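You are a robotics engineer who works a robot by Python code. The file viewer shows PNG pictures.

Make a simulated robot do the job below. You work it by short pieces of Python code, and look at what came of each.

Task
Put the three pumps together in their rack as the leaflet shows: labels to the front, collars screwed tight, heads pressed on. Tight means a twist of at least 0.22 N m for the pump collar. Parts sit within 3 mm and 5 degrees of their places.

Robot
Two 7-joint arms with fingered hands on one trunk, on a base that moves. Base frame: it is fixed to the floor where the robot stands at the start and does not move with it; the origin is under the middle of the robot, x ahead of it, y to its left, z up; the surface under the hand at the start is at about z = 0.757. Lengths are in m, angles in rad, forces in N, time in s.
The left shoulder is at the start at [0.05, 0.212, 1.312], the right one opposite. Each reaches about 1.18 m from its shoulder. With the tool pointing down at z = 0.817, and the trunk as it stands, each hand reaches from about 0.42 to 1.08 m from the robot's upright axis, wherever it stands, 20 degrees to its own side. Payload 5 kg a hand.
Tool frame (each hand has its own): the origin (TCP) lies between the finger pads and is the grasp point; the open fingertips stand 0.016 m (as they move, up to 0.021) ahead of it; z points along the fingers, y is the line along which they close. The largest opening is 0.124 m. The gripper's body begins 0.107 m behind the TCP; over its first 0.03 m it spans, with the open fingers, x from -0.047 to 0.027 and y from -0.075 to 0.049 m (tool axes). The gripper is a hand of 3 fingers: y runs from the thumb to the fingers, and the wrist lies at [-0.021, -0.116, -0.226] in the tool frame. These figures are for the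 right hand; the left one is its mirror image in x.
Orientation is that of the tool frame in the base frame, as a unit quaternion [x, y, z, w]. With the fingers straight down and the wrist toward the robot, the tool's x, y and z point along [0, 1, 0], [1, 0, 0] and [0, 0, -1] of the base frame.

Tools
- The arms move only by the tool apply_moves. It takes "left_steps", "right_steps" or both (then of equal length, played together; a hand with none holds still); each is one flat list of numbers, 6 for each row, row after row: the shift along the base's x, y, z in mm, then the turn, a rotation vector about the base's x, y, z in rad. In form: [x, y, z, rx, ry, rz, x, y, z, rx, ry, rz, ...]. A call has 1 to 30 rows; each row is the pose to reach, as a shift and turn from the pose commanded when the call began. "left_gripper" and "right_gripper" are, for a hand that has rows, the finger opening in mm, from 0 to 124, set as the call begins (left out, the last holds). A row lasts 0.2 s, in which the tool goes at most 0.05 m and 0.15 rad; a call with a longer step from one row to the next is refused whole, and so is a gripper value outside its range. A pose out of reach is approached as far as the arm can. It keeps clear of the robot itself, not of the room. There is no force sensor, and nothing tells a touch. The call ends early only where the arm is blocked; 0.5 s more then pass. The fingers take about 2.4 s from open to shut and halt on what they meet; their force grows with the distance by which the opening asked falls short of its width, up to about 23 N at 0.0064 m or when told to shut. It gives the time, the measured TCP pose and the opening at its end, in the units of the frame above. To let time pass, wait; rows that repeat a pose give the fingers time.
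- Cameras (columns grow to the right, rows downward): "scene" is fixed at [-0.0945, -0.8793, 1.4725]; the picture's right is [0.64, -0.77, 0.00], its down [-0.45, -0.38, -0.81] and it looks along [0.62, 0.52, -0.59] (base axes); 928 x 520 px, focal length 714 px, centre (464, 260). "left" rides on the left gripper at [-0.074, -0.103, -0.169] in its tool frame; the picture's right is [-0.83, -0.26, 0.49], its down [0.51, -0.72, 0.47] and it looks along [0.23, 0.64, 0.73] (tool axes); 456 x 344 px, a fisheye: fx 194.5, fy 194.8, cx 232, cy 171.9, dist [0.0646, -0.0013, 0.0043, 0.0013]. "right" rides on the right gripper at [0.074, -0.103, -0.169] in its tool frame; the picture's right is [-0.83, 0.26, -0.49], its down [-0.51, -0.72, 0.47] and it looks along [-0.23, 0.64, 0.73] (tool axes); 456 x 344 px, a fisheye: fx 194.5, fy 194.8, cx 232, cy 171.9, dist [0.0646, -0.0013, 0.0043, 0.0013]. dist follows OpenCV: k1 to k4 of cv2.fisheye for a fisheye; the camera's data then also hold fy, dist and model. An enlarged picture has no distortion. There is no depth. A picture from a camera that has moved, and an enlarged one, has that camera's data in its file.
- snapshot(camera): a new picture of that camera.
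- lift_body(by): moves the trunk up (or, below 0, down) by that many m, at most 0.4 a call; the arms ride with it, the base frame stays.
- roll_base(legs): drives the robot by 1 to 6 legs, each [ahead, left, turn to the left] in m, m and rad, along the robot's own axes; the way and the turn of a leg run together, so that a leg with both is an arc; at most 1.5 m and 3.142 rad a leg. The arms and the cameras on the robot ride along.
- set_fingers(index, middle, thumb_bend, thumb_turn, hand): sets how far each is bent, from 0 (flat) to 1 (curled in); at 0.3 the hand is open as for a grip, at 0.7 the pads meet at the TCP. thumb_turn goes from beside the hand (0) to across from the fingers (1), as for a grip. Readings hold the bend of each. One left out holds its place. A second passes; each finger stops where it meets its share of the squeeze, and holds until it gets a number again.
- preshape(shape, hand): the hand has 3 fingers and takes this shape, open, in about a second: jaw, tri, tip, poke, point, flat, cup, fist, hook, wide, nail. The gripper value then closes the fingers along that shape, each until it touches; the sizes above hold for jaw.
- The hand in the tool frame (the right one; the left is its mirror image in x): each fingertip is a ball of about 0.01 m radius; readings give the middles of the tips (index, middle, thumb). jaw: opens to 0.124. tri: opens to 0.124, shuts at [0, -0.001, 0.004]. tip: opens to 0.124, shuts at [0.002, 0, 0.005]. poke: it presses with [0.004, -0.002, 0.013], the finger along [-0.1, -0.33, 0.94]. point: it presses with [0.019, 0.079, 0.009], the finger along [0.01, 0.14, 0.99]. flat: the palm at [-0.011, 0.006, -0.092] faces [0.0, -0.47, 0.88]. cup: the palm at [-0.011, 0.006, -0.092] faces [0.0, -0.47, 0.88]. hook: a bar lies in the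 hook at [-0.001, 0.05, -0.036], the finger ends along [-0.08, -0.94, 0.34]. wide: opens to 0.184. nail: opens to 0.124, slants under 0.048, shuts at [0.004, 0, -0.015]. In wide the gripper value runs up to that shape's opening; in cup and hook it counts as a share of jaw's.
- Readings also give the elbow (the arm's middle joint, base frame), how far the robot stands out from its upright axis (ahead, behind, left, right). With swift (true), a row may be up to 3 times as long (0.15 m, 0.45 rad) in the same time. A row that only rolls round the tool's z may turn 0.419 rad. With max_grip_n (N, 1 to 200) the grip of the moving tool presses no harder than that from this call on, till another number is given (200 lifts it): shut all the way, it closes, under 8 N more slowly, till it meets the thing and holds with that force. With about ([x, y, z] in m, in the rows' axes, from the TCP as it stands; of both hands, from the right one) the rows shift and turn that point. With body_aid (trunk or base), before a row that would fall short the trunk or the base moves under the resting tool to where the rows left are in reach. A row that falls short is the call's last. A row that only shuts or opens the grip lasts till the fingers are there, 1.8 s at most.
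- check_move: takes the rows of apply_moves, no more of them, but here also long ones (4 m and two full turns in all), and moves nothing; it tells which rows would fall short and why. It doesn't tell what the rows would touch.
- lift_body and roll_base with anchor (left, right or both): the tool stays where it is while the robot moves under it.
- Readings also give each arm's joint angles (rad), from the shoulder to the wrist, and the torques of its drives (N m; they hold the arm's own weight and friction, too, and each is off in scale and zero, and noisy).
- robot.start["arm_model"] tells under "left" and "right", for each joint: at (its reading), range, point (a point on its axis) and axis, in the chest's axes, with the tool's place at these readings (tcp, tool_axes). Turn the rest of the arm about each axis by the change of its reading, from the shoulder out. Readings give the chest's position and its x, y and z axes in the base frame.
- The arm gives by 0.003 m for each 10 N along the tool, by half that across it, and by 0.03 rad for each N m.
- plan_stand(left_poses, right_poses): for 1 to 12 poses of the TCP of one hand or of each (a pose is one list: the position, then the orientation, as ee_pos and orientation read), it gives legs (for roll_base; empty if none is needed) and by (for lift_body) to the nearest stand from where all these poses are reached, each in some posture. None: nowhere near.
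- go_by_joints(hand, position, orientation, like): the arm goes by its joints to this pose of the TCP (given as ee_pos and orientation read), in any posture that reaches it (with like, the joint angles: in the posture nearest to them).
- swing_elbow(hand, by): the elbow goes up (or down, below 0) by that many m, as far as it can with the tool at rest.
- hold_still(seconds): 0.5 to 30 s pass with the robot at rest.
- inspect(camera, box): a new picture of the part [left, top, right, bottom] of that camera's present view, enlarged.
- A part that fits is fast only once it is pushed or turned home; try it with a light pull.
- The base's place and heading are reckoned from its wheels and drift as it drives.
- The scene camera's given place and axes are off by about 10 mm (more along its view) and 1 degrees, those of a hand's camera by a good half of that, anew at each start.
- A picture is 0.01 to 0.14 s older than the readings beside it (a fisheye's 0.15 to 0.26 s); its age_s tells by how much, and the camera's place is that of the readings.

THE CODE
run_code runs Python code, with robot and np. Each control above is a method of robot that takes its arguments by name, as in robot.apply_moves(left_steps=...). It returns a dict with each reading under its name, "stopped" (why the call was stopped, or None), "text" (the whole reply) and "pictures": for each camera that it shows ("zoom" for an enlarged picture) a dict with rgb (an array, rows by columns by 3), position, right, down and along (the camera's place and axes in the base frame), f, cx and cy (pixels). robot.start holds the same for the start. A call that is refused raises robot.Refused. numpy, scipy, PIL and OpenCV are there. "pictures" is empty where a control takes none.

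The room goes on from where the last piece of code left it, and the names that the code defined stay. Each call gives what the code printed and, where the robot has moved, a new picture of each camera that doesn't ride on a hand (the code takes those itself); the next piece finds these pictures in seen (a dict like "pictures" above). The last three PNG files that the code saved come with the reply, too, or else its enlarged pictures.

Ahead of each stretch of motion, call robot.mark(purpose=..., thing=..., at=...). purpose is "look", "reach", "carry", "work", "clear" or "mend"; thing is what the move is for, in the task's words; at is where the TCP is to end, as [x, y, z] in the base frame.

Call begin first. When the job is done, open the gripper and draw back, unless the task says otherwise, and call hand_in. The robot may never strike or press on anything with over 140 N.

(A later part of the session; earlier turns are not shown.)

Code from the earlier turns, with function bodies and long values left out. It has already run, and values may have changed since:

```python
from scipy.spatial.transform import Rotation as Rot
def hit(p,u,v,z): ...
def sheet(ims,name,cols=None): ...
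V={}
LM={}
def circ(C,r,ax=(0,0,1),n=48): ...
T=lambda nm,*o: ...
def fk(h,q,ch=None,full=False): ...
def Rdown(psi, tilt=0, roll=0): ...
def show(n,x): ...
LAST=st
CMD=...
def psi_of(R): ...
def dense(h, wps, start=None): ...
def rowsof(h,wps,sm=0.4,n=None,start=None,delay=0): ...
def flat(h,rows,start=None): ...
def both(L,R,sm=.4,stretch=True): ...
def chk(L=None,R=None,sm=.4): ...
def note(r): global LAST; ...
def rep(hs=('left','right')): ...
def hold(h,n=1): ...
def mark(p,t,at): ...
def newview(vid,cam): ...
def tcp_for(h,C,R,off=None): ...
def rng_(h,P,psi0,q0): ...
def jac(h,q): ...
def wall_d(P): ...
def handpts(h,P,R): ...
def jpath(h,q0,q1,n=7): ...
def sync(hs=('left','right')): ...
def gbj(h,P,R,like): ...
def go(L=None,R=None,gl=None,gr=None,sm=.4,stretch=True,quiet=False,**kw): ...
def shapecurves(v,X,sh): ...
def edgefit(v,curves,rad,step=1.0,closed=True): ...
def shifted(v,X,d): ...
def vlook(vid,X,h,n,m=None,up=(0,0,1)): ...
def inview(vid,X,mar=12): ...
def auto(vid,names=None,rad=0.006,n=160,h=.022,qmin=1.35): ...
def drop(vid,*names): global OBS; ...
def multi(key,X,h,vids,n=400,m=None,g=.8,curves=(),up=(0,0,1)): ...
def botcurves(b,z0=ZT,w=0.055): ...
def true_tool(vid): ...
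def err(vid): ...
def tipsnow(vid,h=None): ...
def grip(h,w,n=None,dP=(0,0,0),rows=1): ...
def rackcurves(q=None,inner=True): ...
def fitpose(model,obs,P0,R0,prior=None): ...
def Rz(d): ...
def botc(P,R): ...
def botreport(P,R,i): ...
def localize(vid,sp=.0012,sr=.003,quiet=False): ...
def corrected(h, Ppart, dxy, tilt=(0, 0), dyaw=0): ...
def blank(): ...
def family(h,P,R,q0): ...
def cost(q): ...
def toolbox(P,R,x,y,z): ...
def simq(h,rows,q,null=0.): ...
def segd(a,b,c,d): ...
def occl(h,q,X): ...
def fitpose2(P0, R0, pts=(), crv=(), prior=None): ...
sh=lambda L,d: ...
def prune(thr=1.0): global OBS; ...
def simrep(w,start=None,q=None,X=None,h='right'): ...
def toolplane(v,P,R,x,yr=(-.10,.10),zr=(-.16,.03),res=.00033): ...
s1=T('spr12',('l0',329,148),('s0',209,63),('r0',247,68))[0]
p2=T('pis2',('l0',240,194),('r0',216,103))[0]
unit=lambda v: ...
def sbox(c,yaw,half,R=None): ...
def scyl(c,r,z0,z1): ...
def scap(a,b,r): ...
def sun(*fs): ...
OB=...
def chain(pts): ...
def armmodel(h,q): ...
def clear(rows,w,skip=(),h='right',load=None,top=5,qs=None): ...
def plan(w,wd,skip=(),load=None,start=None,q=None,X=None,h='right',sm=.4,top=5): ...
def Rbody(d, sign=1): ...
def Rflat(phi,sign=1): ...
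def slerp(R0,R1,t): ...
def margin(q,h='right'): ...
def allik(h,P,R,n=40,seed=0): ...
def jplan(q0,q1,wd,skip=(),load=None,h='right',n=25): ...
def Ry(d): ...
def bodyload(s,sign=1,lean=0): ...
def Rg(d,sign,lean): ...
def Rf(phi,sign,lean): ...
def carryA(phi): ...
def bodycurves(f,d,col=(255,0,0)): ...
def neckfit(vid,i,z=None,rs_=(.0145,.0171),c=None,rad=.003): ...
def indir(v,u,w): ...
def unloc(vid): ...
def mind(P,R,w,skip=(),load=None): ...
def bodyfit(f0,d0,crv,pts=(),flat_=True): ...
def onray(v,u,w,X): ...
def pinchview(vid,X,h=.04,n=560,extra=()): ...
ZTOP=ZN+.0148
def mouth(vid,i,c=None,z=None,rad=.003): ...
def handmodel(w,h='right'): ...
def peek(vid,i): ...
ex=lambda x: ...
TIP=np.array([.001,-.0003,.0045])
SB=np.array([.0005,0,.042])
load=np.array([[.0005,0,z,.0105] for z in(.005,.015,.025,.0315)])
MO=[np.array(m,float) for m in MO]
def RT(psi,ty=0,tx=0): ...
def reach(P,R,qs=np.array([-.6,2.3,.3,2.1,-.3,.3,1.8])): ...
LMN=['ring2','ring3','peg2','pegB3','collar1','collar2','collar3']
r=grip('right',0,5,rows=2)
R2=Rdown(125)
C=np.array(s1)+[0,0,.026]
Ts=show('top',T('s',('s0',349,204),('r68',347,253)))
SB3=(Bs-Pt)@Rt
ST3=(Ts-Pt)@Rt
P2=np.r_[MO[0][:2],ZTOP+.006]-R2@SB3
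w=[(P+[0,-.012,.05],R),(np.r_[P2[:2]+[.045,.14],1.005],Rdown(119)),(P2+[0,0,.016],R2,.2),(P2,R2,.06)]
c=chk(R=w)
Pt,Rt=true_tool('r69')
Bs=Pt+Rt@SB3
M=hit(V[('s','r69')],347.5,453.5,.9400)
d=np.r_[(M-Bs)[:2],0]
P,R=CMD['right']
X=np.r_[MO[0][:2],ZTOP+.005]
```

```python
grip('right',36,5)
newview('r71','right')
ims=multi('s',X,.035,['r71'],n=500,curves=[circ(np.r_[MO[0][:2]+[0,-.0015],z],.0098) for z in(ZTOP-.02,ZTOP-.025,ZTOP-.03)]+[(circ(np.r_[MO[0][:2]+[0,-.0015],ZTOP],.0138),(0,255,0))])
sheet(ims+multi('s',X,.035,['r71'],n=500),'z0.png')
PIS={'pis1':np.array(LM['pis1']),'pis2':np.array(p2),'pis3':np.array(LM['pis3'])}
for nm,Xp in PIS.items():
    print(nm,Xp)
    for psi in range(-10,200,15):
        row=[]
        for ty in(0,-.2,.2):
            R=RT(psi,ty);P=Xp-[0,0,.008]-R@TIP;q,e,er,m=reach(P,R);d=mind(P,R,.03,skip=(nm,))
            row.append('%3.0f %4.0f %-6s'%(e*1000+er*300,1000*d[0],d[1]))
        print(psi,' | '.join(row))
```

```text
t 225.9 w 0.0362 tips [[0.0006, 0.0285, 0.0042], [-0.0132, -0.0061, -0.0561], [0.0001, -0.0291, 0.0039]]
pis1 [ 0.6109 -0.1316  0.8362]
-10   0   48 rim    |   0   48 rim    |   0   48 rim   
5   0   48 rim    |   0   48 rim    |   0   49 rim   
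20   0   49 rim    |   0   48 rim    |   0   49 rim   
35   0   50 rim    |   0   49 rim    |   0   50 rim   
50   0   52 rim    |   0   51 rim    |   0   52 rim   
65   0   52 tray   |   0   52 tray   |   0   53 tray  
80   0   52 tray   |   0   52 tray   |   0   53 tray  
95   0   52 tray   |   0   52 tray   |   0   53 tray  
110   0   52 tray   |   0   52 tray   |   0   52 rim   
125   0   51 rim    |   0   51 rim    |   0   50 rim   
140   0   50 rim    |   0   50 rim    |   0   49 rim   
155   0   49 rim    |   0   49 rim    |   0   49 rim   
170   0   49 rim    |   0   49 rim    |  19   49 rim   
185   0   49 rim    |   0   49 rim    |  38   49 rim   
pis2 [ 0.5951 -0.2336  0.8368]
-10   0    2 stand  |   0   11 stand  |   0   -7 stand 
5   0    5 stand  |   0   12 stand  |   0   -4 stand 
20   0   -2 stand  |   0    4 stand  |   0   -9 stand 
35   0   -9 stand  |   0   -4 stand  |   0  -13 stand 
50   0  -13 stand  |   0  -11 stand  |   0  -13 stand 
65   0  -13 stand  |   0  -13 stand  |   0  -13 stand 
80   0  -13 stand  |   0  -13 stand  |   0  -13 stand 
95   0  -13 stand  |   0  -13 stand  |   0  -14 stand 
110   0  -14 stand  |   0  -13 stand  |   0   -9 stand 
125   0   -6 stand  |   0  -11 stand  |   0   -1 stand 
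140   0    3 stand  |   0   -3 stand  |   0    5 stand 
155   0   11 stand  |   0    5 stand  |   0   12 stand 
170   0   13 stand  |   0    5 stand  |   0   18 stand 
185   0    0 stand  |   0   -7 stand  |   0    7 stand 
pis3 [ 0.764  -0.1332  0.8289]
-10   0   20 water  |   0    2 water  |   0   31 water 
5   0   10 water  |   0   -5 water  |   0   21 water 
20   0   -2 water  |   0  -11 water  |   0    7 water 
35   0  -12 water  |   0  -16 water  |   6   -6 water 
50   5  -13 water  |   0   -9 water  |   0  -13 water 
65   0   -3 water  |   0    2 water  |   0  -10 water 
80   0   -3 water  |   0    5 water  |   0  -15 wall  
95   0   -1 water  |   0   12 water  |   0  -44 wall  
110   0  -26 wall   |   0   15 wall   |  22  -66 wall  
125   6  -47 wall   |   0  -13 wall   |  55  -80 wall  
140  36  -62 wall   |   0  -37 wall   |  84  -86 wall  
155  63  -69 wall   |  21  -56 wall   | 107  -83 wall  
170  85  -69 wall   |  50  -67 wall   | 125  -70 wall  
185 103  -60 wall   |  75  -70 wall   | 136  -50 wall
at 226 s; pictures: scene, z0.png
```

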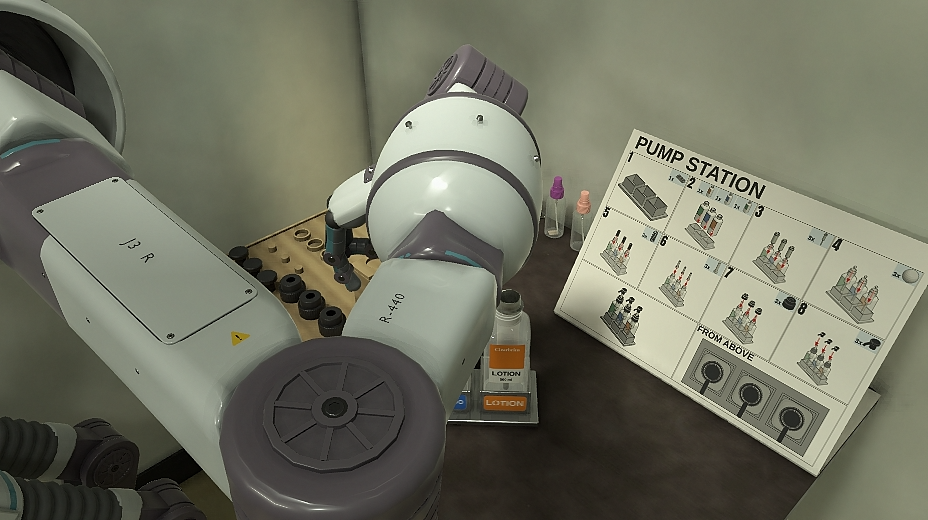

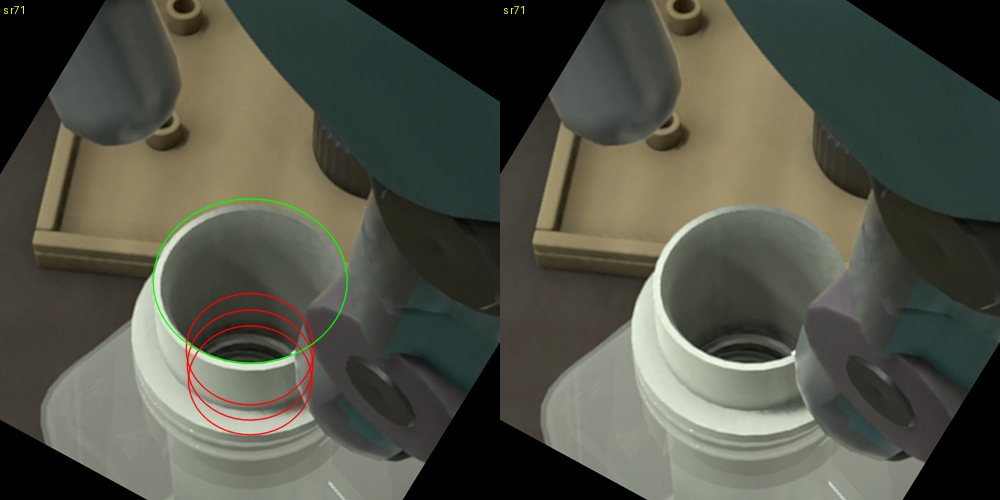

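```python
PB=np.array([.001,0,.0045+.063])  # piston's foot in the tool
pload=np.array([[.001,0,z,.0065] for z in(.01,.02,.03,.04,.05)]+[[.001,0,.058,.0115]])
def elbow(q): return fk('right',q,full=True)[2][3]
def trip(q,start,w):
    o=simq('right',rowsof('right',w,.4,start=start),q);return o[-1][0],max(x[1] for x in o)
P,R=CMD['right'];qn=np.array(LAST['right_joint angles'])
for nm,Rg in(('pis1',Rdown(110)),('pis2',Rdown(163)),('pis3',RT(102,-.25))):
    Pg=PIS[nm]-[0,0,.008]-Rg@TIP
    q1,e=trip(qn,(P,R),[(P+[0,0,.03],R,.15),(Pg+[0,0,.09],Rg),(Pg+[0,0,.025],Rg)])
    print(nm,np.round(q1,2),np.round(elbow(q1),2),e)
    F=family('right',*fk('right',q1),q1)
    for qf in F[::5]:
        if elbow(qf)[2]<elbow(q1)[2]-.02: continue
        o=[]
        for i,pe in((0,135),(1,130),(2,125)):
            R2=Rz(np.radians(0))@Rg if False else Rot.from_rotvec([0,0,np.radians(pe)-np.arctan2(Rg[1,1],Rg[0,1])]).as_matrix()@Rg
            P2=np.r_[MO[i][:2],ZTOP+.006]-Rot.from_rotvec([0,0,0]).as_matrix()@(R2@TIP)+[0,0,.063]
            q2,e=trip(qf,(Pg+[0,0,.025],Rg),[(Pg+[0,0,.14],Rg),(P2+[.03,.05,.02],R2),(P2,R2)])
            o.append('P%d z%.2f v%.3f e%.3f'%(i,elbow(q2)[2],occl('right',q2,np.r_[MO[i][:2],ZTOP+.01]),e))
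        print('   ',np.round(qf,2),np.round(elbow(qf),2),' '.join(o))
blank()
```

```text
pis1 [-0.79  2.34  0.91  1.86 -0.77  0.81  1.75] [ 0.42 -0.54  1.29] 7.489608799072585e-05
    [-0.55  2.55  0.54  1.86 -0.3   0.66  1.38] [ 0.45 -0.47  1.38] P0 z1.41 v0.035 e0.000 P1 z1.39 v0.032 e0.000 P2 z1.37 v0.034 e0.000
    [-0.65  2.44  0.7   1.86 -0.55  0.72  1.58] [ 0.44 -0.5   1.34] P0 z1.13 v-0.007 e0.000 P1 z1.14 v-0.023 e0.000 P2 z1.18 v-0.045 e0.000
    [-0.76  2.36  0.87  1.86 -0.73  0.79  1.72] [ 0.43 -0.53  1.3 ] P0 z1.17 v-0.013 e0.000 P1 z1.18 v-0.036 e0.000 P2 z1.20 v-0.040 e0.000
pis2 [-0.79  2.38  0.9   1.74 -0.84  1.39  0.97] [ 0.43 -0.52  1.29] 9.286820058895134e-05
    [-0.6   2.55  0.58  1.74 -0.61  1.24  0.78] [ 0.45 -0.47  1.37] P0 z1.36 v-0.008 e0.000 P1 z1.35 v-0.003 e0.000 P2 z1.33 v0.007 e0.000
    [-0.72  2.42  0.8   1.74 -0.78  1.34  0.92] [ 0.44 -0.51  1.31] P0 z1.16 v-0.008 e0.000 P1 z1.17 v-0.031 e0.000 P2 z1.19 v-0.042 e0.000
pis3 [-0.87  2.41  0.98  1.6  -0.74  0.66  1.61] [ 0.45 -0.51  1.27] 8.964564436135865e-05
    [-0.68  2.55  0.66  1.6  -0.27  0.56  1.28] [ 0.47 -0.46  1.34] P0 z1.39 v0.028 e0.000 P1 z1.38 v0.033 e0.000 P2 z1.35 v0.036 e0.000
    [-0.77  2.47  0.82  1.6  -0.53  0.6   1.47] [ 0.46 -0.49  1.3 ] P0 z1.07 v-0.042 e0.000 P1 z1.09 v-0.055 e0.000 P2 z1.12 v-0.063 e0.000
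    [-0.93  2.38  1.07  1.6  -0.83  0.7   1.67] [ 0.44 -0.52  1.25] P0 z1.15 v-0.045 e0.000 P1 z1.16 v-0.052 e0.000 P2 z1.18 v-0.050 e0.000
at 226 s; pictures: z0.png
```

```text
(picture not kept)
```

```python
P,R=CMD['right']
mark('clear','spring',P+[0,0,.09])
b={k:LAST[k] for k in('left_ee_pos','right_ee_pos','left_elbow','chest position')}
r=robot.lift_body(by=.09);note(r);print({k:r[k] for k in b},r['stopped'],r['right_joint angles'],r['right_elbow'],r['right_orientation'],r['time_s']);print(b,P)
print('left elbow wall',wall_d(r['left_elbow']))
```

```text
{'left_ee_pos': [0.6455, -0.2699, 1.5408], 'right_ee_pos': [0.3485, -0.3927, 1.0483], 'left_elbow': [0.4915, 0.0826, 1.4434], 'chest position': [0.0341, -0.0006, 1.3146]} None [-0.08, 1.367, 0.468, 2.246, -1.047, 1.7, 1.621] [0.0444, -0.685, 1.2201] [-0.302, 0.953, 0.001, -0.001] 227.5
{'left_ee_pos': [0.6429, -0.2701, 1.4516], 'right_ee_pos': [0.3482, -0.3928, 0.9608], 'left_elbow': [0.5115, 0.1115, 1.3939], 'chest position': [0.0603, -0.0011, 1.2231]} [ 0.347  -0.3922  0.9616]
left elbow wall 0.23422798255105642
at 228 s; pictures: scene
```

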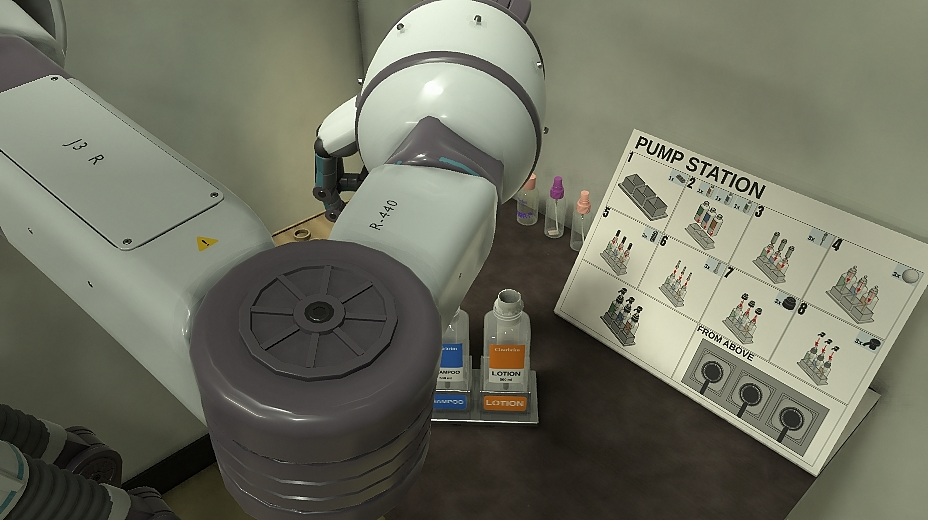

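```python
CMD['right']=[np.array([.3478,-.3925,1.0498]),R];sync(('left',))
P,R=CMD['right'];qn=np.array(LAST['right_joint angles'])
def turned(Rg,pe): return Rot.from_rotvec([0,0,np.radians(pe)-np.arctan2(Rg[1,1],Rg[0,1])]).as_matrix()@Rg
for nm,Rg in(('pis1',Rdown(100)),('pis1',Rdown(70)),('pis2',Rdown(163)),('pis2',RT(0,-.15)),('pis3',RT(102,-.25)),('pis3',RT(-10,0))):
    Pg=PIS[nm]-[0,0,.008]-Rg@TIP
    q1,e=trip(qn,(P,R),[(Pg+[0,0,.09],Rg),(Pg+[0,0,.025],Rg)]);qg,eg=trip(q1,(Pg+[0,0,.025],Rg),[(Pg,Rg)])
    print(nm,np.round(q1,2),np.round(elbow(q1),2),'%.3f %.3f'%(e,eg))
    F=family('right',*fk('right',q1),q1);F=[q1]+[max(F,key=lambda q:elbow(q)[2])] if F else [q1]
    for qf in F:
        o=[]
        for i,pe in((0,135),(1,130),(2,125)):
            R2=turned(Rg,pe);P2=np.r_[MO[i][:2],ZTOP+.006]-R2@TIP+[0,0,.063]
            q2,e=trip(qf,(Pg+[0,0,.025],Rg),[(Pg,Rg),(Pg+[0,0,.14],Rg),(P2+[.03,.05,.02],R2),(P2,R2)])
            o.append('P%d z%.2f v%.3f e%.3f'%(i,elbow(q2)[2],occl('right',q2,np.r_[MO[i][:2],ZTOP+.01]),e))
        print('   ',np.round(qf,2),np.round(elbow(qf),2),' '.join(o))
blank()
```

```text
pis1 [-0.96  2.48  0.68  1.76 -0.51  0.54  1.59] [ 0.44 -0.49  1.38] 0.000 0.000
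    [-0.96  2.48  0.68  1.76 -0.51  0.54  1.59] [ 0.44 -0.49  1.38] P0 z1.24 v-0.052 e0.000 P1 z1.28 v-0.025 e0.000 P2 z1.33 v0.001 e0.000
    [-0.9   2.55  0.57  1.76 -0.31  0.51  1.43] [ 0.45 -0.47  1.41] P0 z1.48 v0.106 e0.000 P1 z1.45 v0.085 e0.000 P2 z1.43 v0.076 e0.000
pis1 [-0.85  2.5   0.51  1.92 -0.62  0.09  2.14] [ 0.43 -0.49  1.42] 0.000 0.000
    [-0.85  2.5   0.51  1.92 -0.62  0.09  2.14] [ 0.43 -0.49  1.42] P0 z1.27 v-0.053 e0.000 P1 z1.29 v-0.025 e0.000 P2 z1.32 v-0.001 e0.000
    [-0.82  2.55  0.45  1.92  0.09  0.08  1.45] [ 0.44 -0.47  1.44] P0 z1.51 v0.106 e0.000 P1 z1.48 v0.105 e0.000 P2 z1.46 v0.105 e0.000
pis2 [-0.99  2.55  0.7   1.58 -0.72  1.23  0.78] [ 0.46 -0.46  1.37] 0.000 0.000
    [-0.99  2.55  0.7   1.58 -0.72  1.23  0.78] [ 0.46 -0.46  1.37] P0 z1.25 v-0.053 e0.000 P1 z1.28 v-0.025 e0.000 P2 z1.33 v0.000 e0.000
    [-1.01  2.52  0.74  1.58 -0.76  1.25  0.81] [ 0.45 -0.47  1.36] P0 z1.27 v-0.053 e0.000 P1 z1.29 v-0.025 e0.000 P2 z1.32 v-0.001 e0.000
pis2 [-0.78  2.55  0.39  2.2   0.45 -0.94  2.09] [ 0.43 -0.47  1.45] 0.044 0.000
    [-0.78  2.55  0.39  2.2   0.45 -0.94  2.09] [ 0.43 -0.47  1.45] P0 z1.57 v0.094 e0.000 P1 z1.55 v0.093 e0.000 P2 z1.53 v0.093 e0.000
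    [-0.8   2.51  0.43  2.2   0.46 -0.96  2.04] [ 0.43 -0.49  1.44] P0 z1.59 v0.094 e0.000 P1 z1.57 v0.093 e0.000 P2 z1.55 v0.093 e0.000
pis3 [-1.09  2.54  0.82  1.44 -0.43  0.58  1.3 ] [ 0.46 -0.46  1.33] 0.000 0.003
    [-1.09  2.54  0.82  1.44 -0.43  0.58  1.3 ] [ 0.46 -0.46  1.33] P0 z1.15 v-0.056 e0.000 P1 z1.19 v-0.049 e0.000 P2 z1.24 v-0.029 e0.000
    [-1.11  2.53  0.86  1.44 -0.48  0.59  1.33] [ 0.46 -0.47  1.33] P0 z1.18 v-0.047 e0.000 P1 z1.21 v-0.045 e0.000 P2 z1.25 v-0.023 e0.000
pis3 [-1.13  2.55  0.94  1.76  0.74 -0.97  1.78] [ 0.46 -0.46  1.32] 0.001 0.012
    [-1.13  2.55  0.94  1.76  0.74 -0.97  1.78] [ 0.46 -0.46  1.32] P0 z1.29 v-0.053 e0.004 P1 z1.30 v-0.025 e0.004 P2 z1.31 v-0.002 e0.004
at 228 s; pictures: z0.png
```

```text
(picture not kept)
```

```python
for nm,Rg in(('pis1',Rdown(100)),('pis2',Rdown(163)),('pis2',Rdown(150)),('pis3',RT(102,-.25)),('pis3',RT(95,-.3)),('pis3',RT(80,-.3)),('pis3',RT(65,-.35))):
    Pg=PIS[nm]-[0,0,.008]-Rg@TIP
    qg,eg=trip(qn,(P,R),[(Pg+[0,0,.09],Rg),(Pg,Rg)])
    print(nm,np.round(qg,2),'%.3f'%eg,mind(Pg,Rg,.028,skip=(nm,)))
    for dP in([0,0,.11],[-.05,-.08,.17]):
        Pl=Pg+dP;q1,e=trip(qg,(Pg,Rg),[(Pg+[0,0,.1],Rg),(Pl+[0,0,.001],Rg)])
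        F=family('right',*fk('right',q1),q1);F=[q1]+[max(F,key=lambda q:elbow(q)[2])] if F else [q1]
        for qf in F:
            o=[]
            for i,pe in((0,135),(1,130),(2,125)):
                R2=turned(Rg,pe);P2=np.r_[MO[i][:2],ZTOP+.006]-R2@TIP+[0,0,.063]
                q2,e=trip(qf,(Pl,Rg),[(P2+[.03,.05,.02],R2),(P2,R2)])
                o.append('P%d z%.2f v%.3f'%(i,elbow(q2)[2],occl('right',q2,np.r_[MO[i][:2],ZTOP+.01])))
            print('   ',dP,np.round(qf,2),np.round(elbow(qf),2),' '.join(o))
blank()
```

```text
pis1 [-1.01  2.49  0.69  1.73 -0.51  0.53  1.56] 0.000 (np.float64(0.05221738452180836), 'tray')
    [0, 0, 0.11] [-0.8   2.46  0.66  1.83 -0.49  0.61  1.66] [ 0.41 -0.5   1.44] P0 z1.23 v-0.049 P1 z1.28 v-0.025 P2 z1.33 v0.001
    [0, 0, 0.11] [-0.72  2.55  0.53  1.83 -0.25  0.57  1.46] [ 0.42 -0.47  1.47] P0 z1.51 v0.106 P1 z1.48 v0.105 P2 z1.46 v0.101
    [-0.05, -0.08, 0.17] [-0.58  2.26  0.55  1.98 -0.55  0.72  1.66] [ 0.33 -0.57  1.47] P0 z1.23 v-0.049 P1 z1.27 v-0.025 P2 z1.33 v0.003
    [-0.05, -0.08, 0.17] [-0.43  2.55  0.22  1.98  0.04  0.63  1.16] [ 0.36 -0.48  1.57] P0 z1.60 v0.106 P1 z1.58 v0.105 P2 z1.55 v0.105
pis2 [-1.04  2.55  0.72  1.56 -0.75  1.22  0.78] 0.000 (np.float64(0.014570041553014293), 'stand')
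    [0, 0, 0.11] [-0.87  2.49  0.74  1.66 -0.71  1.33  0.84] [ 0.43 -0.48  1.42] P0 z1.27 v-0.053 P1 z1.29 v-0.025 P2 z1.32 v-0.000
    [0, 0, 0.11] [-0.82  2.54  0.64  1.66 -0.64  1.29  0.78] [ 0.44 -0.47  1.44] P0 z1.41 v0.032 P1 z1.38 v0.011 P2 z1.37 v0.024
    [-0.05, -0.08, 0.17] [-0.69  2.3   0.66  1.81 -0.77  1.42  0.84] [ 0.35 -0.56  1.45] P0 z1.27 v-0.053 P1 z1.29 v-0.025 P2 z1.32 v-0.000
    [-0.05, -0.08, 0.17] [-0.52  2.55  0.3   1.81 -0.49  1.24  0.59] [ 0.38 -0.47  1.54] P0 z1.58 v0.106 P1 z1.55 v0.105 P2 z1.53 v0.105
pis2 [-1.01  2.53  0.66  1.57 -0.63  1.11  0.87] 0.000 (np.float64(0.00799046789994816), 'stand')
    [0, 0, 0.11] [-0.82  2.48  0.66  1.67 -0.6   1.21  0.94] [ 0.42 -0.49  1.43] P0 z1.37 v-0.007 P1 z1.23 v-0.038 P2 z1.34 v0.007
    [0, 0, 0.11] [-0.77  2.55  0.55  1.67 -0.49  1.17  0.86] [ 0.43 -0.47  1.46] P0 z1.50 v0.106 P1 z1.47 v0.104 P2 z1.45 v0.096
    [-0.05, -0.08, 0.17] [-0.63  2.29  0.57  1.81 -0.66  1.31  0.94] [ 0.34 -0.56  1.46] P0 z1.37 v-0.008 P1 z1.25 v-0.032 P2 z1.34 v0.006
    [-0.05, -0.08, 0.17] [-0.49  2.55  0.23  1.81 -0.36  1.16  0.66] [ 0.37 -0.47  1.55] P0 z1.59 v0.106 P1 z1.57 v0.105 P2 z1.55 v0.105
pis3 [-1.13  2.55  0.83  1.42 -0.43  0.56  1.27] 0.003 (np.float64(0.019219848031044862), 'water')
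    [0, 0, 0.11] [-0.94  2.52  0.8   1.52 -0.44  0.63  1.39] [ 0.45 -0.47  1.39] P0 z1.16 v-0.055 P1 z1.20 v-0.049 P2 z1.24 v-0.027
    [0, 0, 0.11] [-0.91  2.55  0.73  1.52 -0.34  0.61  1.32] [ 0.45 -0.46  1.41] P0 z1.46 v0.062 P1 z1.14 v-0.067 P2 z1.20 v-0.045
    [-0.05, -0.08, 0.17] [-0.77  2.33  0.72  1.68 -0.48  0.69  1.4 ] [ 0.38 -0.54  1.43] P0 z1.16 v-0.054 P1 z1.19 v-0.049 P2 z1.23 v-0.029
    [-0.05, -0.08, 0.17] [-0.6   2.55  0.37  1.68  0.07  0.64  0.98] [ 0.4  -0.47  1.51] P0 z1.57 v0.085 P1 z1.55 v0.084 P2 z1.52 v0.084
pis3 [-1.12  2.52  0.82  1.49 -0.49  0.4   1.39] 0.000 (np.float64(0.01694754796881955), 'water')
    [0, 0, 0.11] [-0.91  2.5   0.76  1.6  -0.48  0.46  1.5 ] [ 0.44 -0.48  1.4 ] P0 z1.16 v-0.064 P1 z1.19 v-0.057 P2 z1.23 v-0.038
    [0, 0, 0.11] [-0.86  2.55  0.66  1.6  -0.28  0.43  1.34] [ 0.44 -0.46  1.42] P0 z1.47 v0.066 P1 z1.45 v0.064 P2 z1.17 v-0.065
    [-0.05, -0.08, 0.17] [-0.73  2.31  0.67  1.76 -0.53  0.53  1.5 ] [ 0.36 -0.55  1.44] P0 z1.15 v-0.066 P1 z1.18 v-0.061 P2 z1.22 v-0.043
    [-0.05, -0.08, 0.17] [-0.56  2.55  0.32  1.76  0.2   0.49  0.92] [ 0.39 -0.47  1.53] P0 z1.59 v0.081 P1 z1.56 v0.080 P2 z1.54 v0.080
pis3 [-1.06  2.55  0.72  1.59 -0.68  0.16  1.82] 0.000 (np.float64(0.008413422629214021), 'water')
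    [0, 0, 0.11] [-0.83  2.53  0.65  1.7  -0.64  0.22  1.9 ] [ 0.44 -0.47  1.43] P0 z1.19 v-0.053 P1 z1.22 v-0.045 P2 z1.25 v-0.029
    [0, 0, 0.11] [-0.82  2.55  0.63  1.7  -0.57  0.21  1.84] [ 0.44 -0.46  1.44] P0 z1.17 v-0.060 P1 z1.20 v-0.052 P2 z1.24 v-0.034
    [-0.05, -0.08, 0.17] [-0.64  2.35  0.56  1.85 -0.68  0.31  1.88] [ 0.36 -0.54  1.47] P0 z1.17 v-0.060 P1 z1.20 v-0.054 P2 z1.24 v-0.037
    [-0.05, -0.08, 0.17] [-0.52  2.55  0.3   1.85  0.31  0.26  1.02] [ 0.38 -0.47  1.54] P0 z1.59 v0.081 P1 z1.57 v0.080 P2 z1.54 v0.080
pis3 [-1.11  2.5   0.81  1.69  0.74 -0.26  0.51] 0.000 (np.float64(0.004092908727105802), 'water')
    [0, 0, 0.11] [-0.81  2.54  0.64  1.8   0.96 -0.21  0.47] [ 0.44 -0.47  1.44] P0 z1.64 v0.076 P1 z1.63 v0.075 P2 z1.60 v0.075
    [0, 0, 0.11] [-0.83  2.53  0.67  1.8   1.   -0.23  0.41] [ 0.44 -0.47  1.43] P0 z1.64 v0.076 P1 z1.63 v0.075 P2 z1.60 v0.075
    [-0.05, -0.08, 0.17] [-0.54  2.46  0.39  1.96  1.05 -0.09  0.39] [ 0.37 -0.5   1.52] P0 z1.64 v0.076 P1 z1.63 v0.075 P2 z1.60 v0.075
    [-0.05, -0.08, 0.17] [-0.5   2.55  0.3   1.96 -0.27 -0.05  1.78] [ 0.38 -0.47  1.55] P0 z1.48 v0.076 P1 z1.46 v0.069 P2 z1.43 v0.061
at 228 s; pictures: z0.png
```

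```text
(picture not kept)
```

```python
def full(nm,Rg,i,pe,q0,start,verbose=True,lift=.11):
    Pg=PIS[nm]-[0,0,.008]-Rg@TIP
    w=[(start[0]+[0,0,.03],start[1])] if start[0][2]<1.02 else []
    w+=[(Pg+[-.01,-.01,.09],Rg),(Pg+[0,0,.03],Rg,.12),(Pg,Rg,.06)]
    o=simq('right',rowsof('right',w,.4,start=start),q0);Q=np.array([x[0] for x in o]);e1=max(x[1] for x in o);s1_=np.abs(np.diff(Q,axis=0)).max()
    R2=turned(Rg,pe);P2=np.r_[MO[i][:2],ZTOP+.006]-R2@TIP+[0,0,.063]
    o2=simq('right',rowsof('right',[(Pg+[0,0,lift],Rg),(P2+[.03,.05,.02],R2),(P2,R2)],.4,start=(Pg,Rg)),Q[-1]);Q2=np.array([x[0] for x in o2])
    print(nm,np.round(Q[-1],2),'e %.3f/%.3f step %.2f'%(e1,o[-1][1],s1_),'clear %.0f'%(1000*mind(Pg,Rg,.028,skip=(nm,))[0]),'-> P%d'%i,np.round(Q2[-1],2),'z%.2f v%.3f e%.3f step %.2f'%(elbow(Q2[-1])[2],occl('right',Q2[-1],np.r_[MO[i][:2],ZTOP+.01]),max(x[1] for x in o2),np.abs(np.diff(Q2,axis=0)).max()))
    return Q2[-1],(P2,R2)
for psi in(30,45,55):
    for ty in(0,.2):
        print(psi,ty,end=' ');qq,st=full('pis1',RT(psi,ty),2,115,qn,(P,R))
qq,st=full('pis1',RT(45,0),2,115,qn,(P,R))
for psi,ty in((0,-.15),(5,-.2),(10,-.25),(163,0),(155,.15)):
    print(psi,ty,end=' ');full('pis2',RT(psi,ty),1,120,qq,st)
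for psi,ty in((-10,0),(0,.1),(10,.2),(95,-.3),(60,-.5)):
    print(psi,ty,end=' ');full('pis3',RT(psi,ty),0,125,qq,st)
blank()
```

```text
30 0 pis1 [-0.89  2.54  0.5   2.07  0.21 -0.53  1.88] e 0.000/0.000 step 0.65 clear 50 -> P2 [-0.04  2.17 -0.29  1.84 -0.39  1.14  0.83] z1.54 v0.104 e0.000 step 0.16
30 0.2 pis1 [-0.86  2.54  0.41  2.   -0.16 -0.3   2.34] e 0.000/0.000 step 0.28 clear 50 -> P2 [-0.17  1.94  0.07  1.78 -0.72  1.41  1.24] z1.44 v0.099 e0.000 step 0.16
45 0 pis1 [-0.87  2.54  0.47  2.02  0.09 -0.31  1.78] e 0.000/0.000 step 0.73 clear 51 -> P2 [-0.03  2.15 -0.28  1.84 -0.42  1.15  0.85] z1.53 v0.104 e0.000 step 0.16
45 0.2 pis1 [-0.89  2.51  0.46  1.92 -0.5  -0.07  2.45] e 0.000/0.000 step 0.26 clear 52 -> P2 [-0.36  1.74  0.44  1.78 -0.89  1.57  1.4 ] z1.36 v0.018 e0.000 step 0.19
55 0 pis1 [-0.87  2.54  0.46  1.97 -0.02 -0.16  1.75] e 0.000/0.000 step 0.58 clear 52 -> P2 [-0.04  2.18 -0.29  1.84 -0.38  1.14  0.82] z1.54 v0.104 e0.000 step 0.18
55 0.2 pis1 [-0.94  2.46  0.56  1.86 -0.48  0.11  2.25] e 0.000/0.000 step 0.31 clear 53 -> P2 [-0.32  1.75  0.38  1.78 -0.88  1.56  1.39] z1.37 v0.025 e0.000 step 0.16
pis1 [-0.87  2.54  0.47  2.02  0.09 -0.31  1.78] e 0.000/0.000 step 0.73 clear 51 -> P2 [-0.03  2.15 -0.28  1.84 -0.42  1.15  0.85] z1.53 v0.104 e0.000 step 0.16
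0 -0.15 pis2 [-0.84  2.55  0.41  2.17  0.41 -0.95  2.11] e 0.000/0.000 step 0.16 clear 10 -> P1 [ 0.17  2.15 -0.44  2.08 -0.43  0.99  0.74] z1.55 v0.092 e0.000 step 0.14
5 -0.2 pis2 [-0.85  2.55  0.41  2.17  0.39 -0.96  2.02] e 0.000/0.000 step 0.17 clear 13 -> P1 [ 0.21  2.14 -0.48  2.09 -0.42  0.97  0.7 ] z1.54 v0.088 e0.000 step 0.14
10 -0.25 pis2 [-0.85  2.55  0.41  2.18  0.35 -0.96  1.95] e 0.000/0.000 step 0.18 clear 11 -> P1 [ 0.26  2.12 -0.53  2.1  -0.41  0.96  0.66] z1.54 v0.083 e0.000 step 0.15
163 0 pis2 [-1.04  2.55  0.72  1.56 -0.75  1.22  0.78] e 0.000/0.000 step 0.13 clear 15 -> P1 [-0.11  1.41  0.41  2.05 -1.08  1.65  1.48] z1.24 v-0.036 e0.000 step 0.19
155 0.15 pis2 [-1.11  2.55  0.81  1.51 -0.82  1.3   1.03] e 0.000/0.000 step 0.17 clear 12 -> P1 [-0.43  1.6   0.6   2.01 -0.99  1.58  1.51] z1.31 v-0.032 e0.000 step 0.14
-10 0 pis3 [-1.13  2.55  0.89  1.76  0.71 -0.92  1.83] e 0.012/0.012 step 0.21 clear 20 -> P0 [-0.4   1.44  0.64  2.24  2.07 -1.56 -1.61] z1.26 v-0.044 e0.007 step 0.52
0 0.1 pis3 [-1.09  2.55  0.8   1.73  0.65 -0.68  1.81] e 0.000/0.000 step 0.15 clear 21 -> P0 [-0.11  2.5  -0.32  2.22 -0.23  0.89  0.7 ] z1.63 v0.111 e0.000 step 0.25
10 0.2 pis3 [-1.04  2.54  0.7   1.69  0.59 -0.39  1.81] e 0.000/0.000 step 0.15 clear 16 -> P0 [-0.15  2.48 -0.25  2.19 -0.31  0.95  0.86] z1.62 v0.116 e0.000 step 0.28
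95 -0.3 pis3 [-1.09  2.55  0.76  1.49 -0.36  0.39  1.29] e 0.000/0.000 step 0.13 clear 17 -> P0 [ 0.6   1.98 -0.72  2.29 -0.68  0.97  0.86] z1.48 v0.078 e0.000 step 0.35
60 -0.5 pis3 [-1.08  2.55  0.74  1.77  0.23 -0.47  1.03] e 0.000/0.000 step 0.28 clear 5 -> P0 [ 0.35  2.2  -0.74  2.3  -0.18  0.78  0.19] z1.57 v0.059 e0.000 step 0.14
at 228 s; pictures: z0.png
```

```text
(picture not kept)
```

```python
Rg=Rdown(50);Pg=PIS['pis1']-[0,0,.008]-Rg@TIP
w=[(Pg+[-.015,-.02,.10],Rg),(Pg+[0,0,.05],Rg,.15),(Pg+[0,0,.022],Rg,.08)]
plan(w,.032,X=[PIS['pis1']]);c=chk(R=w);assert 'every row' in c['text']
mark('reach','piston',Pg)
go(R=w,gr=30)
newview('r72','right');ims=auto('r72');sheet(ims,'z1.png',8);localize('r72');err('r72')
Xp=PIS['pis1']
sheet(pinchview('r72',Xp-[0,0,.02],.06,700,extra=[circ(Xp,.0065),circ(Xp-[0,0,.06],.0112),circ(Xp-[0,0,.071],.0112)]),'z0.png')
```

```text
15 rows; q [-0.82  2.54  0.45  2.02  0.08 -0.22  1.74] elbow [ 0.44 -0.47  1.44] margins [0.34 0.02 2.12 0.27 1.81 0.36 0.52] err 0.000 step 0.46 view 0.068
  clear: pis1 14 (thumb r14), pis2 65 (thumb r14), rim 72 (index r14), tray 74 (index r14), table 82 (index r14)
15 rows: every row is in reach
right fingertips at the last pose, as now bent (base frame): [[0.629, -0.11, 0.851], [0.619, -0.144, 0.913], [0.593, -0.155, 0.852]]
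15 rows
right t 231.4 cmd [ 0.6119 -0.132   0.8547] psi 50.0 err mm [0.7 0.7 0.4] mrad [-1.  4.  4.] w 0.032 q [-0.76  2.55  0.43  2.03  0.06 -0.21  1.78] elbow [ 0.44 -0.47  1.44]
r72 VEX [-1.5 -0.7 -1.  -0.1 -2.1  1.9] {'ring1': 0.0, 'ring2': 0.1, 'ring3': 0.1, 'peg2': 0.1, 'collar1': 0.1}
r72 camera says true-cmd mm [ 0.4 -0.1  0.1] mrad [-1.3  6.8  3.7]
at 231 s; pictures: scene, z1.png, z0.png
```

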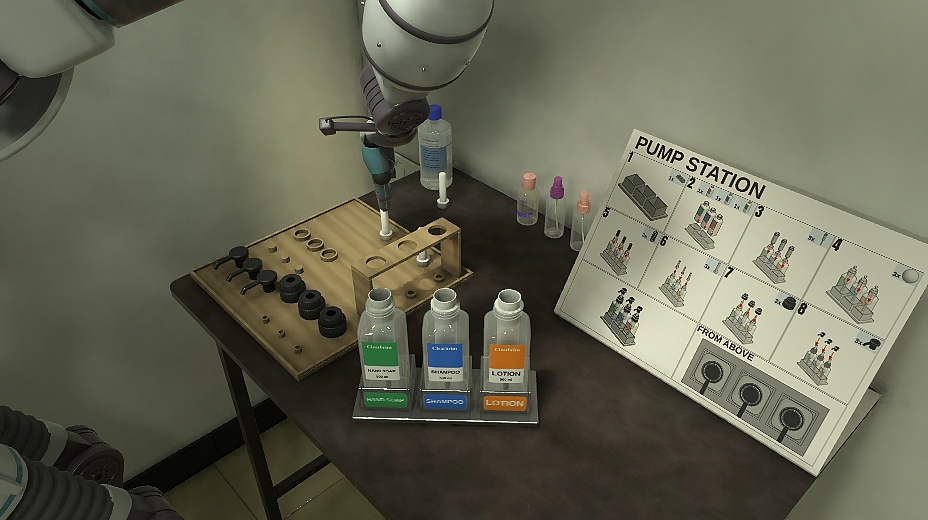

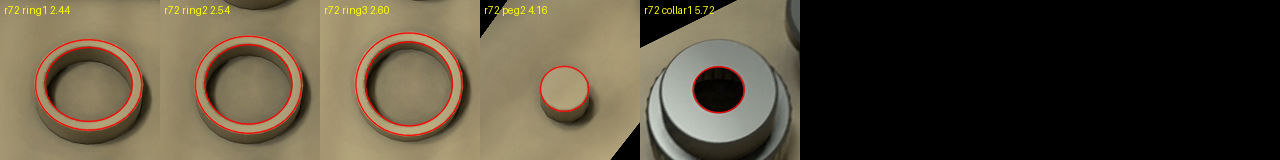

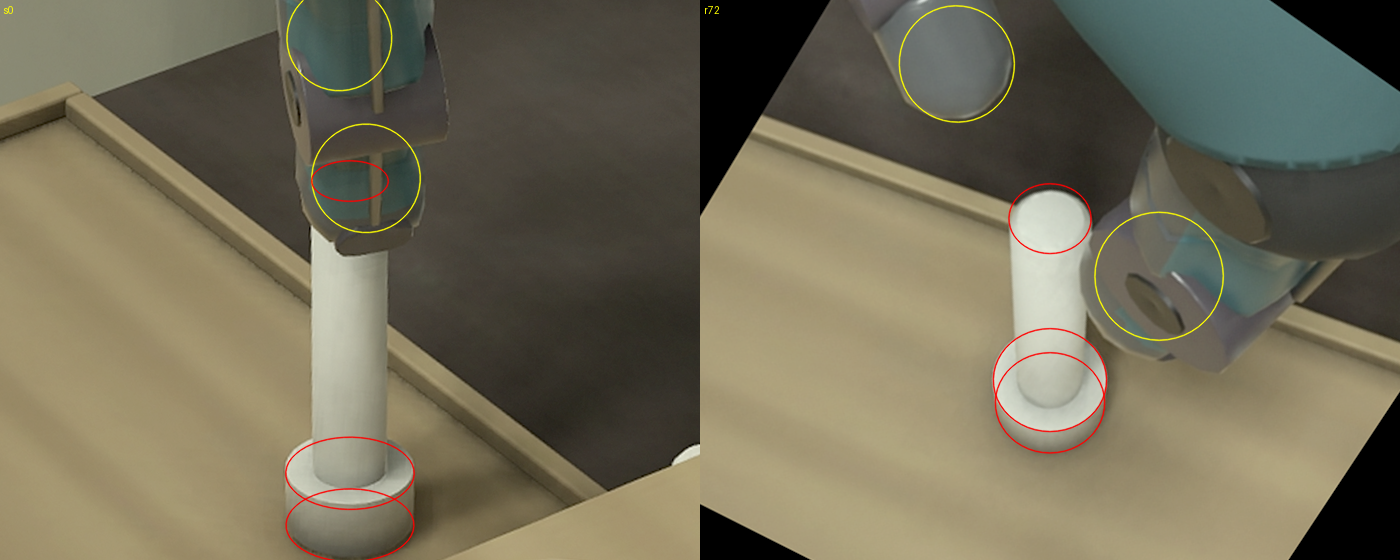

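```python
def pcurves(top,ax=(0,0,1)):
    ax=np.array(ax,float);ax/=np.linalg.norm(ax);top=np.array(top)
    return [circ(top-ax*.001,.0065,ax),circ(top-ax*.059,.0112,ax),circ(top-ax*.0705,.0112,ax)]
Pg2=Pg+[-.0002,.0002,-.002]
go(R=[(Pg2,Rg,.06)])
newview('r73','right');auto('r73');localize('r73');err('r73')
Pt,Rt=true_tool('r73');d=(Xp+[0,0,-.010]-Pt)@Rt;print('stem in tool',np.round(d*1000,1))
if abs(d[0]-.001)<.0016 and abs(d[1])<.002:
    r=grip('right',0,6,rows=2);assert r['right_gripper_width']<.016
    mark('carry','piston',np.r_[MO[2][:2],ZTOP+.035])
    go(R=[(Pg2+[0,0,.03],Rg,.08)])
    newview('r74','right');auto('r74');localize('r74');err('r74')
    sheet(multi('p',Xp+[0,0,-.01],.05,['s0','r74'],n=700,curves=pcurves(Xp+[0,0,.03])),'z0.png')
else: blank()
```

```text
4 rows
right t 232.4 cmd [ 0.6117 -0.1318  0.8307] psi 50.0 err mm [-0.5 -0.5  0.7] mrad [-1.  3.  2.] w 0.032 q [-0.83  2.54  0.45  2.01  0.04 -0.23  1.77] elbow [ 0.44 -0.47  1.41]
r73 VEX [-0.  -1.2  0.   0.2  0.3  1.9] {'ring1': 0.1, 'ring2': 0.1, 'ring3': 0.0, 'peg2': 0.2}
r73 camera says true-cmd mm [-0.6 -0.3  1.4] mrad [-0.8  3.9  2.5]
stem in tool [0.5 0.3 5.9]
t 234.3 w 0.013 tips [[0.0023, 0.014, 0.0053], [-0.0143, -0.0053, -0.0611], [-0.0002, -0.0155, 0.0031]]
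4 rows
right t 235.5 cmd [ 0.6117 -0.1318  0.8607] psi 50.0 err mm [-2.9  0.5  0.4] mrad [0. 0. 2.] w 0.0104 q [-0.75  2.55  0.42  2.05  0.08 -0.21  1.77] elbow [ 0.43 -0.47  1.44]
r74 VEX [-1.5  0.8  2.1 -1.2  0.3  0.1] {'ring1': 0.2, 'ring2': 0.1, 'ring3': 3.1, 'peg2': 0.0, 'collar1': 0.2}
r74 camera says true-cmd mm [-1.4 -0.1 -1.5] mrad [-1.9  3.1  3. ]
at 236 s; pictures: scene, z0.png
```

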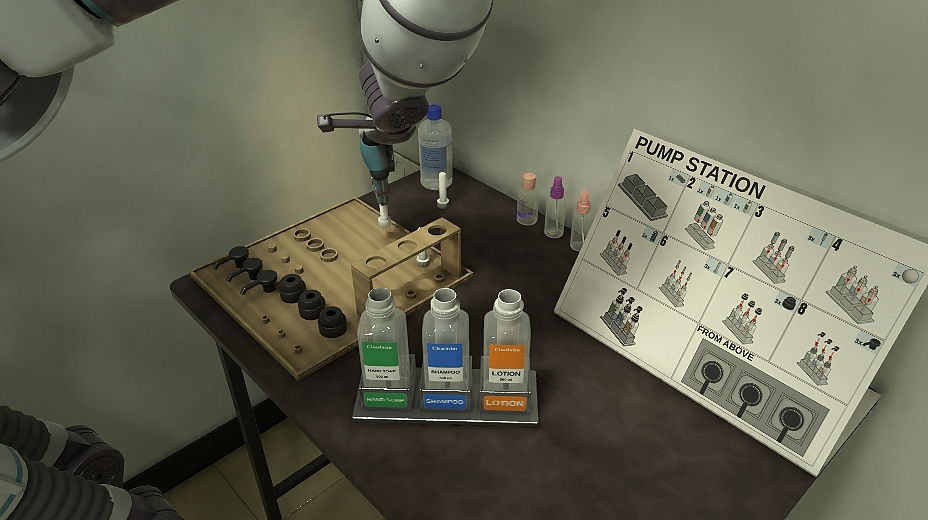

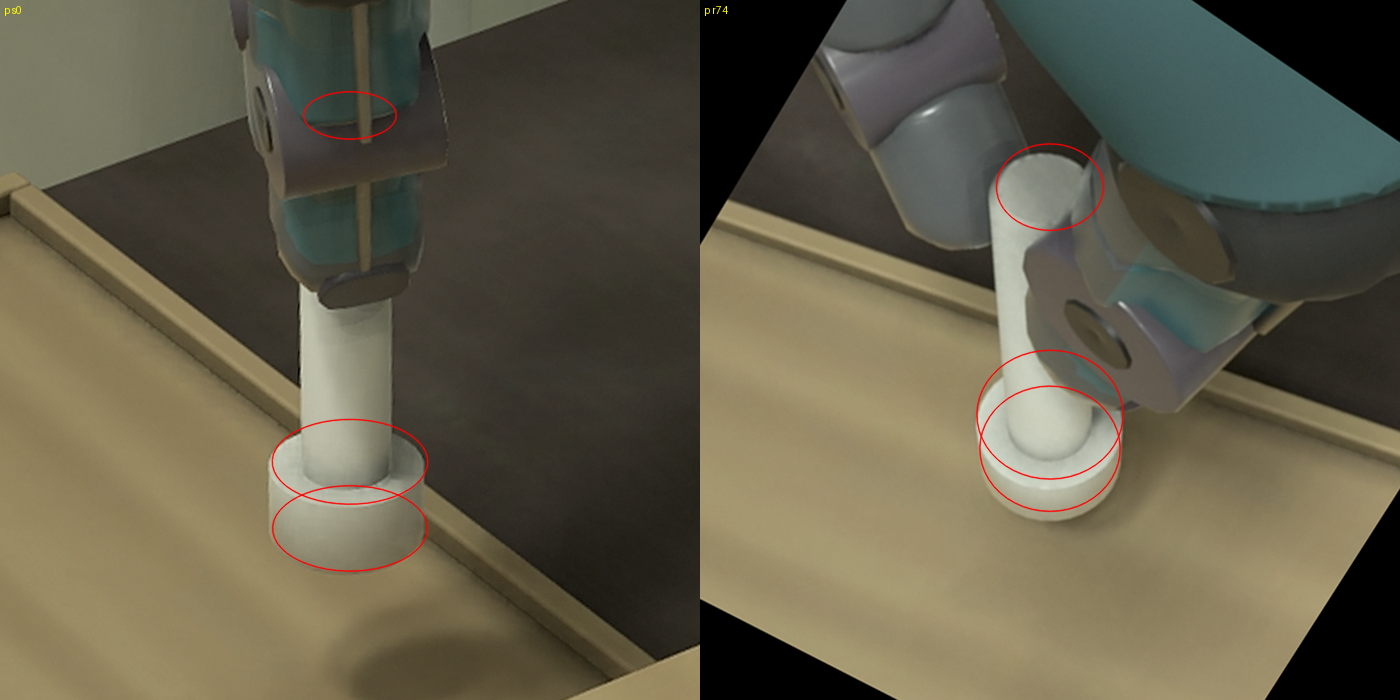

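```python
Bs=show('foot',T('p',('s0',346,531),('r74',350,458)))
Pt,Rt=true_tool('r74');PB=(Bs-Pt)@Rt;print(PB)
OB.pop('pis1',None)
P,R=CMD['right'];R2=Rdown(115);P2=np.r_[MO[2][:2],ZTOP+.005]-R2@PB
w=[(P+[-.005,-.005,.09],R),(P+[-.04,-.09,.15],Rdown(62)),(P2+[.025,.055,.022],Rdown(110)),(P2+[0,0,.014],R2,.12),(P2,R2,.05)]
plan(w,.011,load=pload,X=[np.r_[MO[2][:2],ZTOP]]);c=chk(R=w);assert 'every row' in c['text']
go(R=w)
newview('r75','right')
X=np.r_[MO[2][:2],ZTOP+.012];Pt,Rt=true_tool('r75');F_=Pt+Rt@PB
sheet(multi('p',X,.032,['s0','r75'],n=700,curves=[circ(np.r_[MO[2][:2],ZTOP],.0138),(circ(F_,.0112),(0,255,0))]),'z0.png')
```

```text
foot [ 0.6091 -0.1323  0.7962] [0.3, 0.3]
[ 0.0005 -0.0009  0.0631]
17 rows; q [-0.    2.18 -0.3   1.85 -0.39  1.14  0.83] elbow [ 0.18 -0.61  1.53] margins [0.43 0.02 2.15 0.36 2.48 0.85 1.26] err 0.000 step 0.15 view 0.106
  clear: top2 -2 (load r16), bottle2 12 (load r16), tray 37 (load r0), rim 45 (load r0), table 45 (load r0)
17 rows: every row is in reach
right fingertips at the last pose, as now bent (base frame): [[0.434, -0.507, 1.004], [0.456, -0.516, 1.08], [0.448, -0.531, 1.006]]
17 rows
right t 239.3 cmd [ 0.4426 -0.5179  1.0076] psi 115.0 err mm [ 2.1 -2.4  2. ] mrad [ 0.  0. -1.] w 0.0094 q [ 0.03  2.11 -0.27  1.85 -0.46  1.18  0.9 ] elbow [ 0.17 -0.63  1.51]
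at 239 s; pictures: scene, z0.png
```

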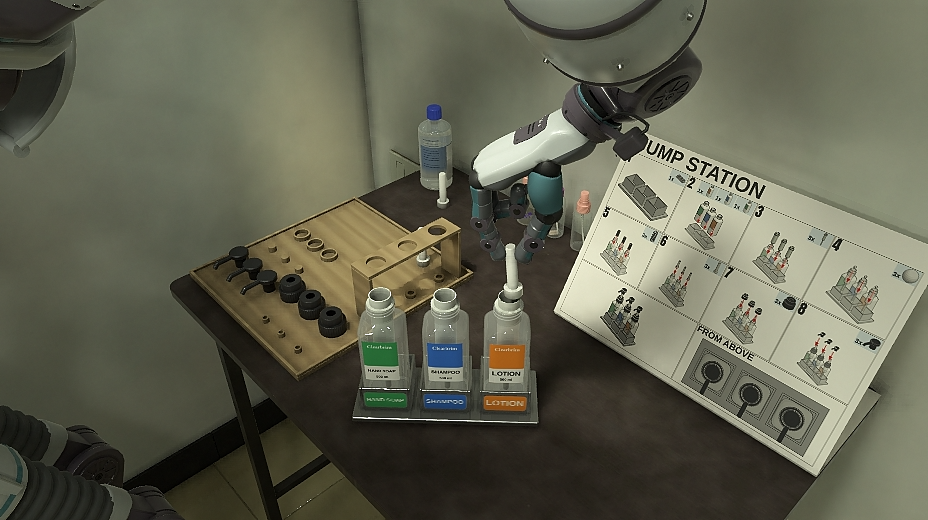

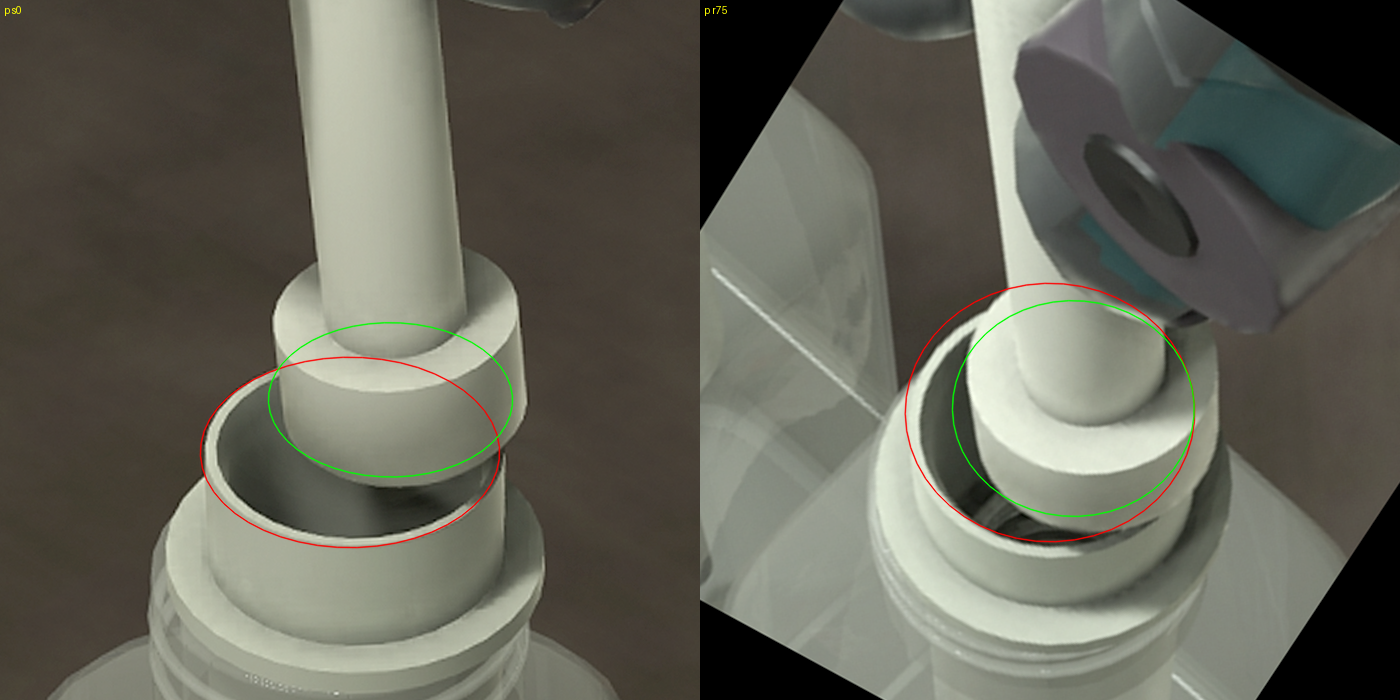

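```python
X=np.r_[MO[2][:2],ZTOP+.038]
sheet(multi('p',X,.052,['s0','r75'],n=800),'z0.png');print(LAST['right_fingertips'])
```

```text
[[0.003, 0.0149, 0.0053], [-0.0132, -0.0032, -0.0707], [0.001, -0.0135, 0.0033]]
at 239 s; pictures: z0.png
```

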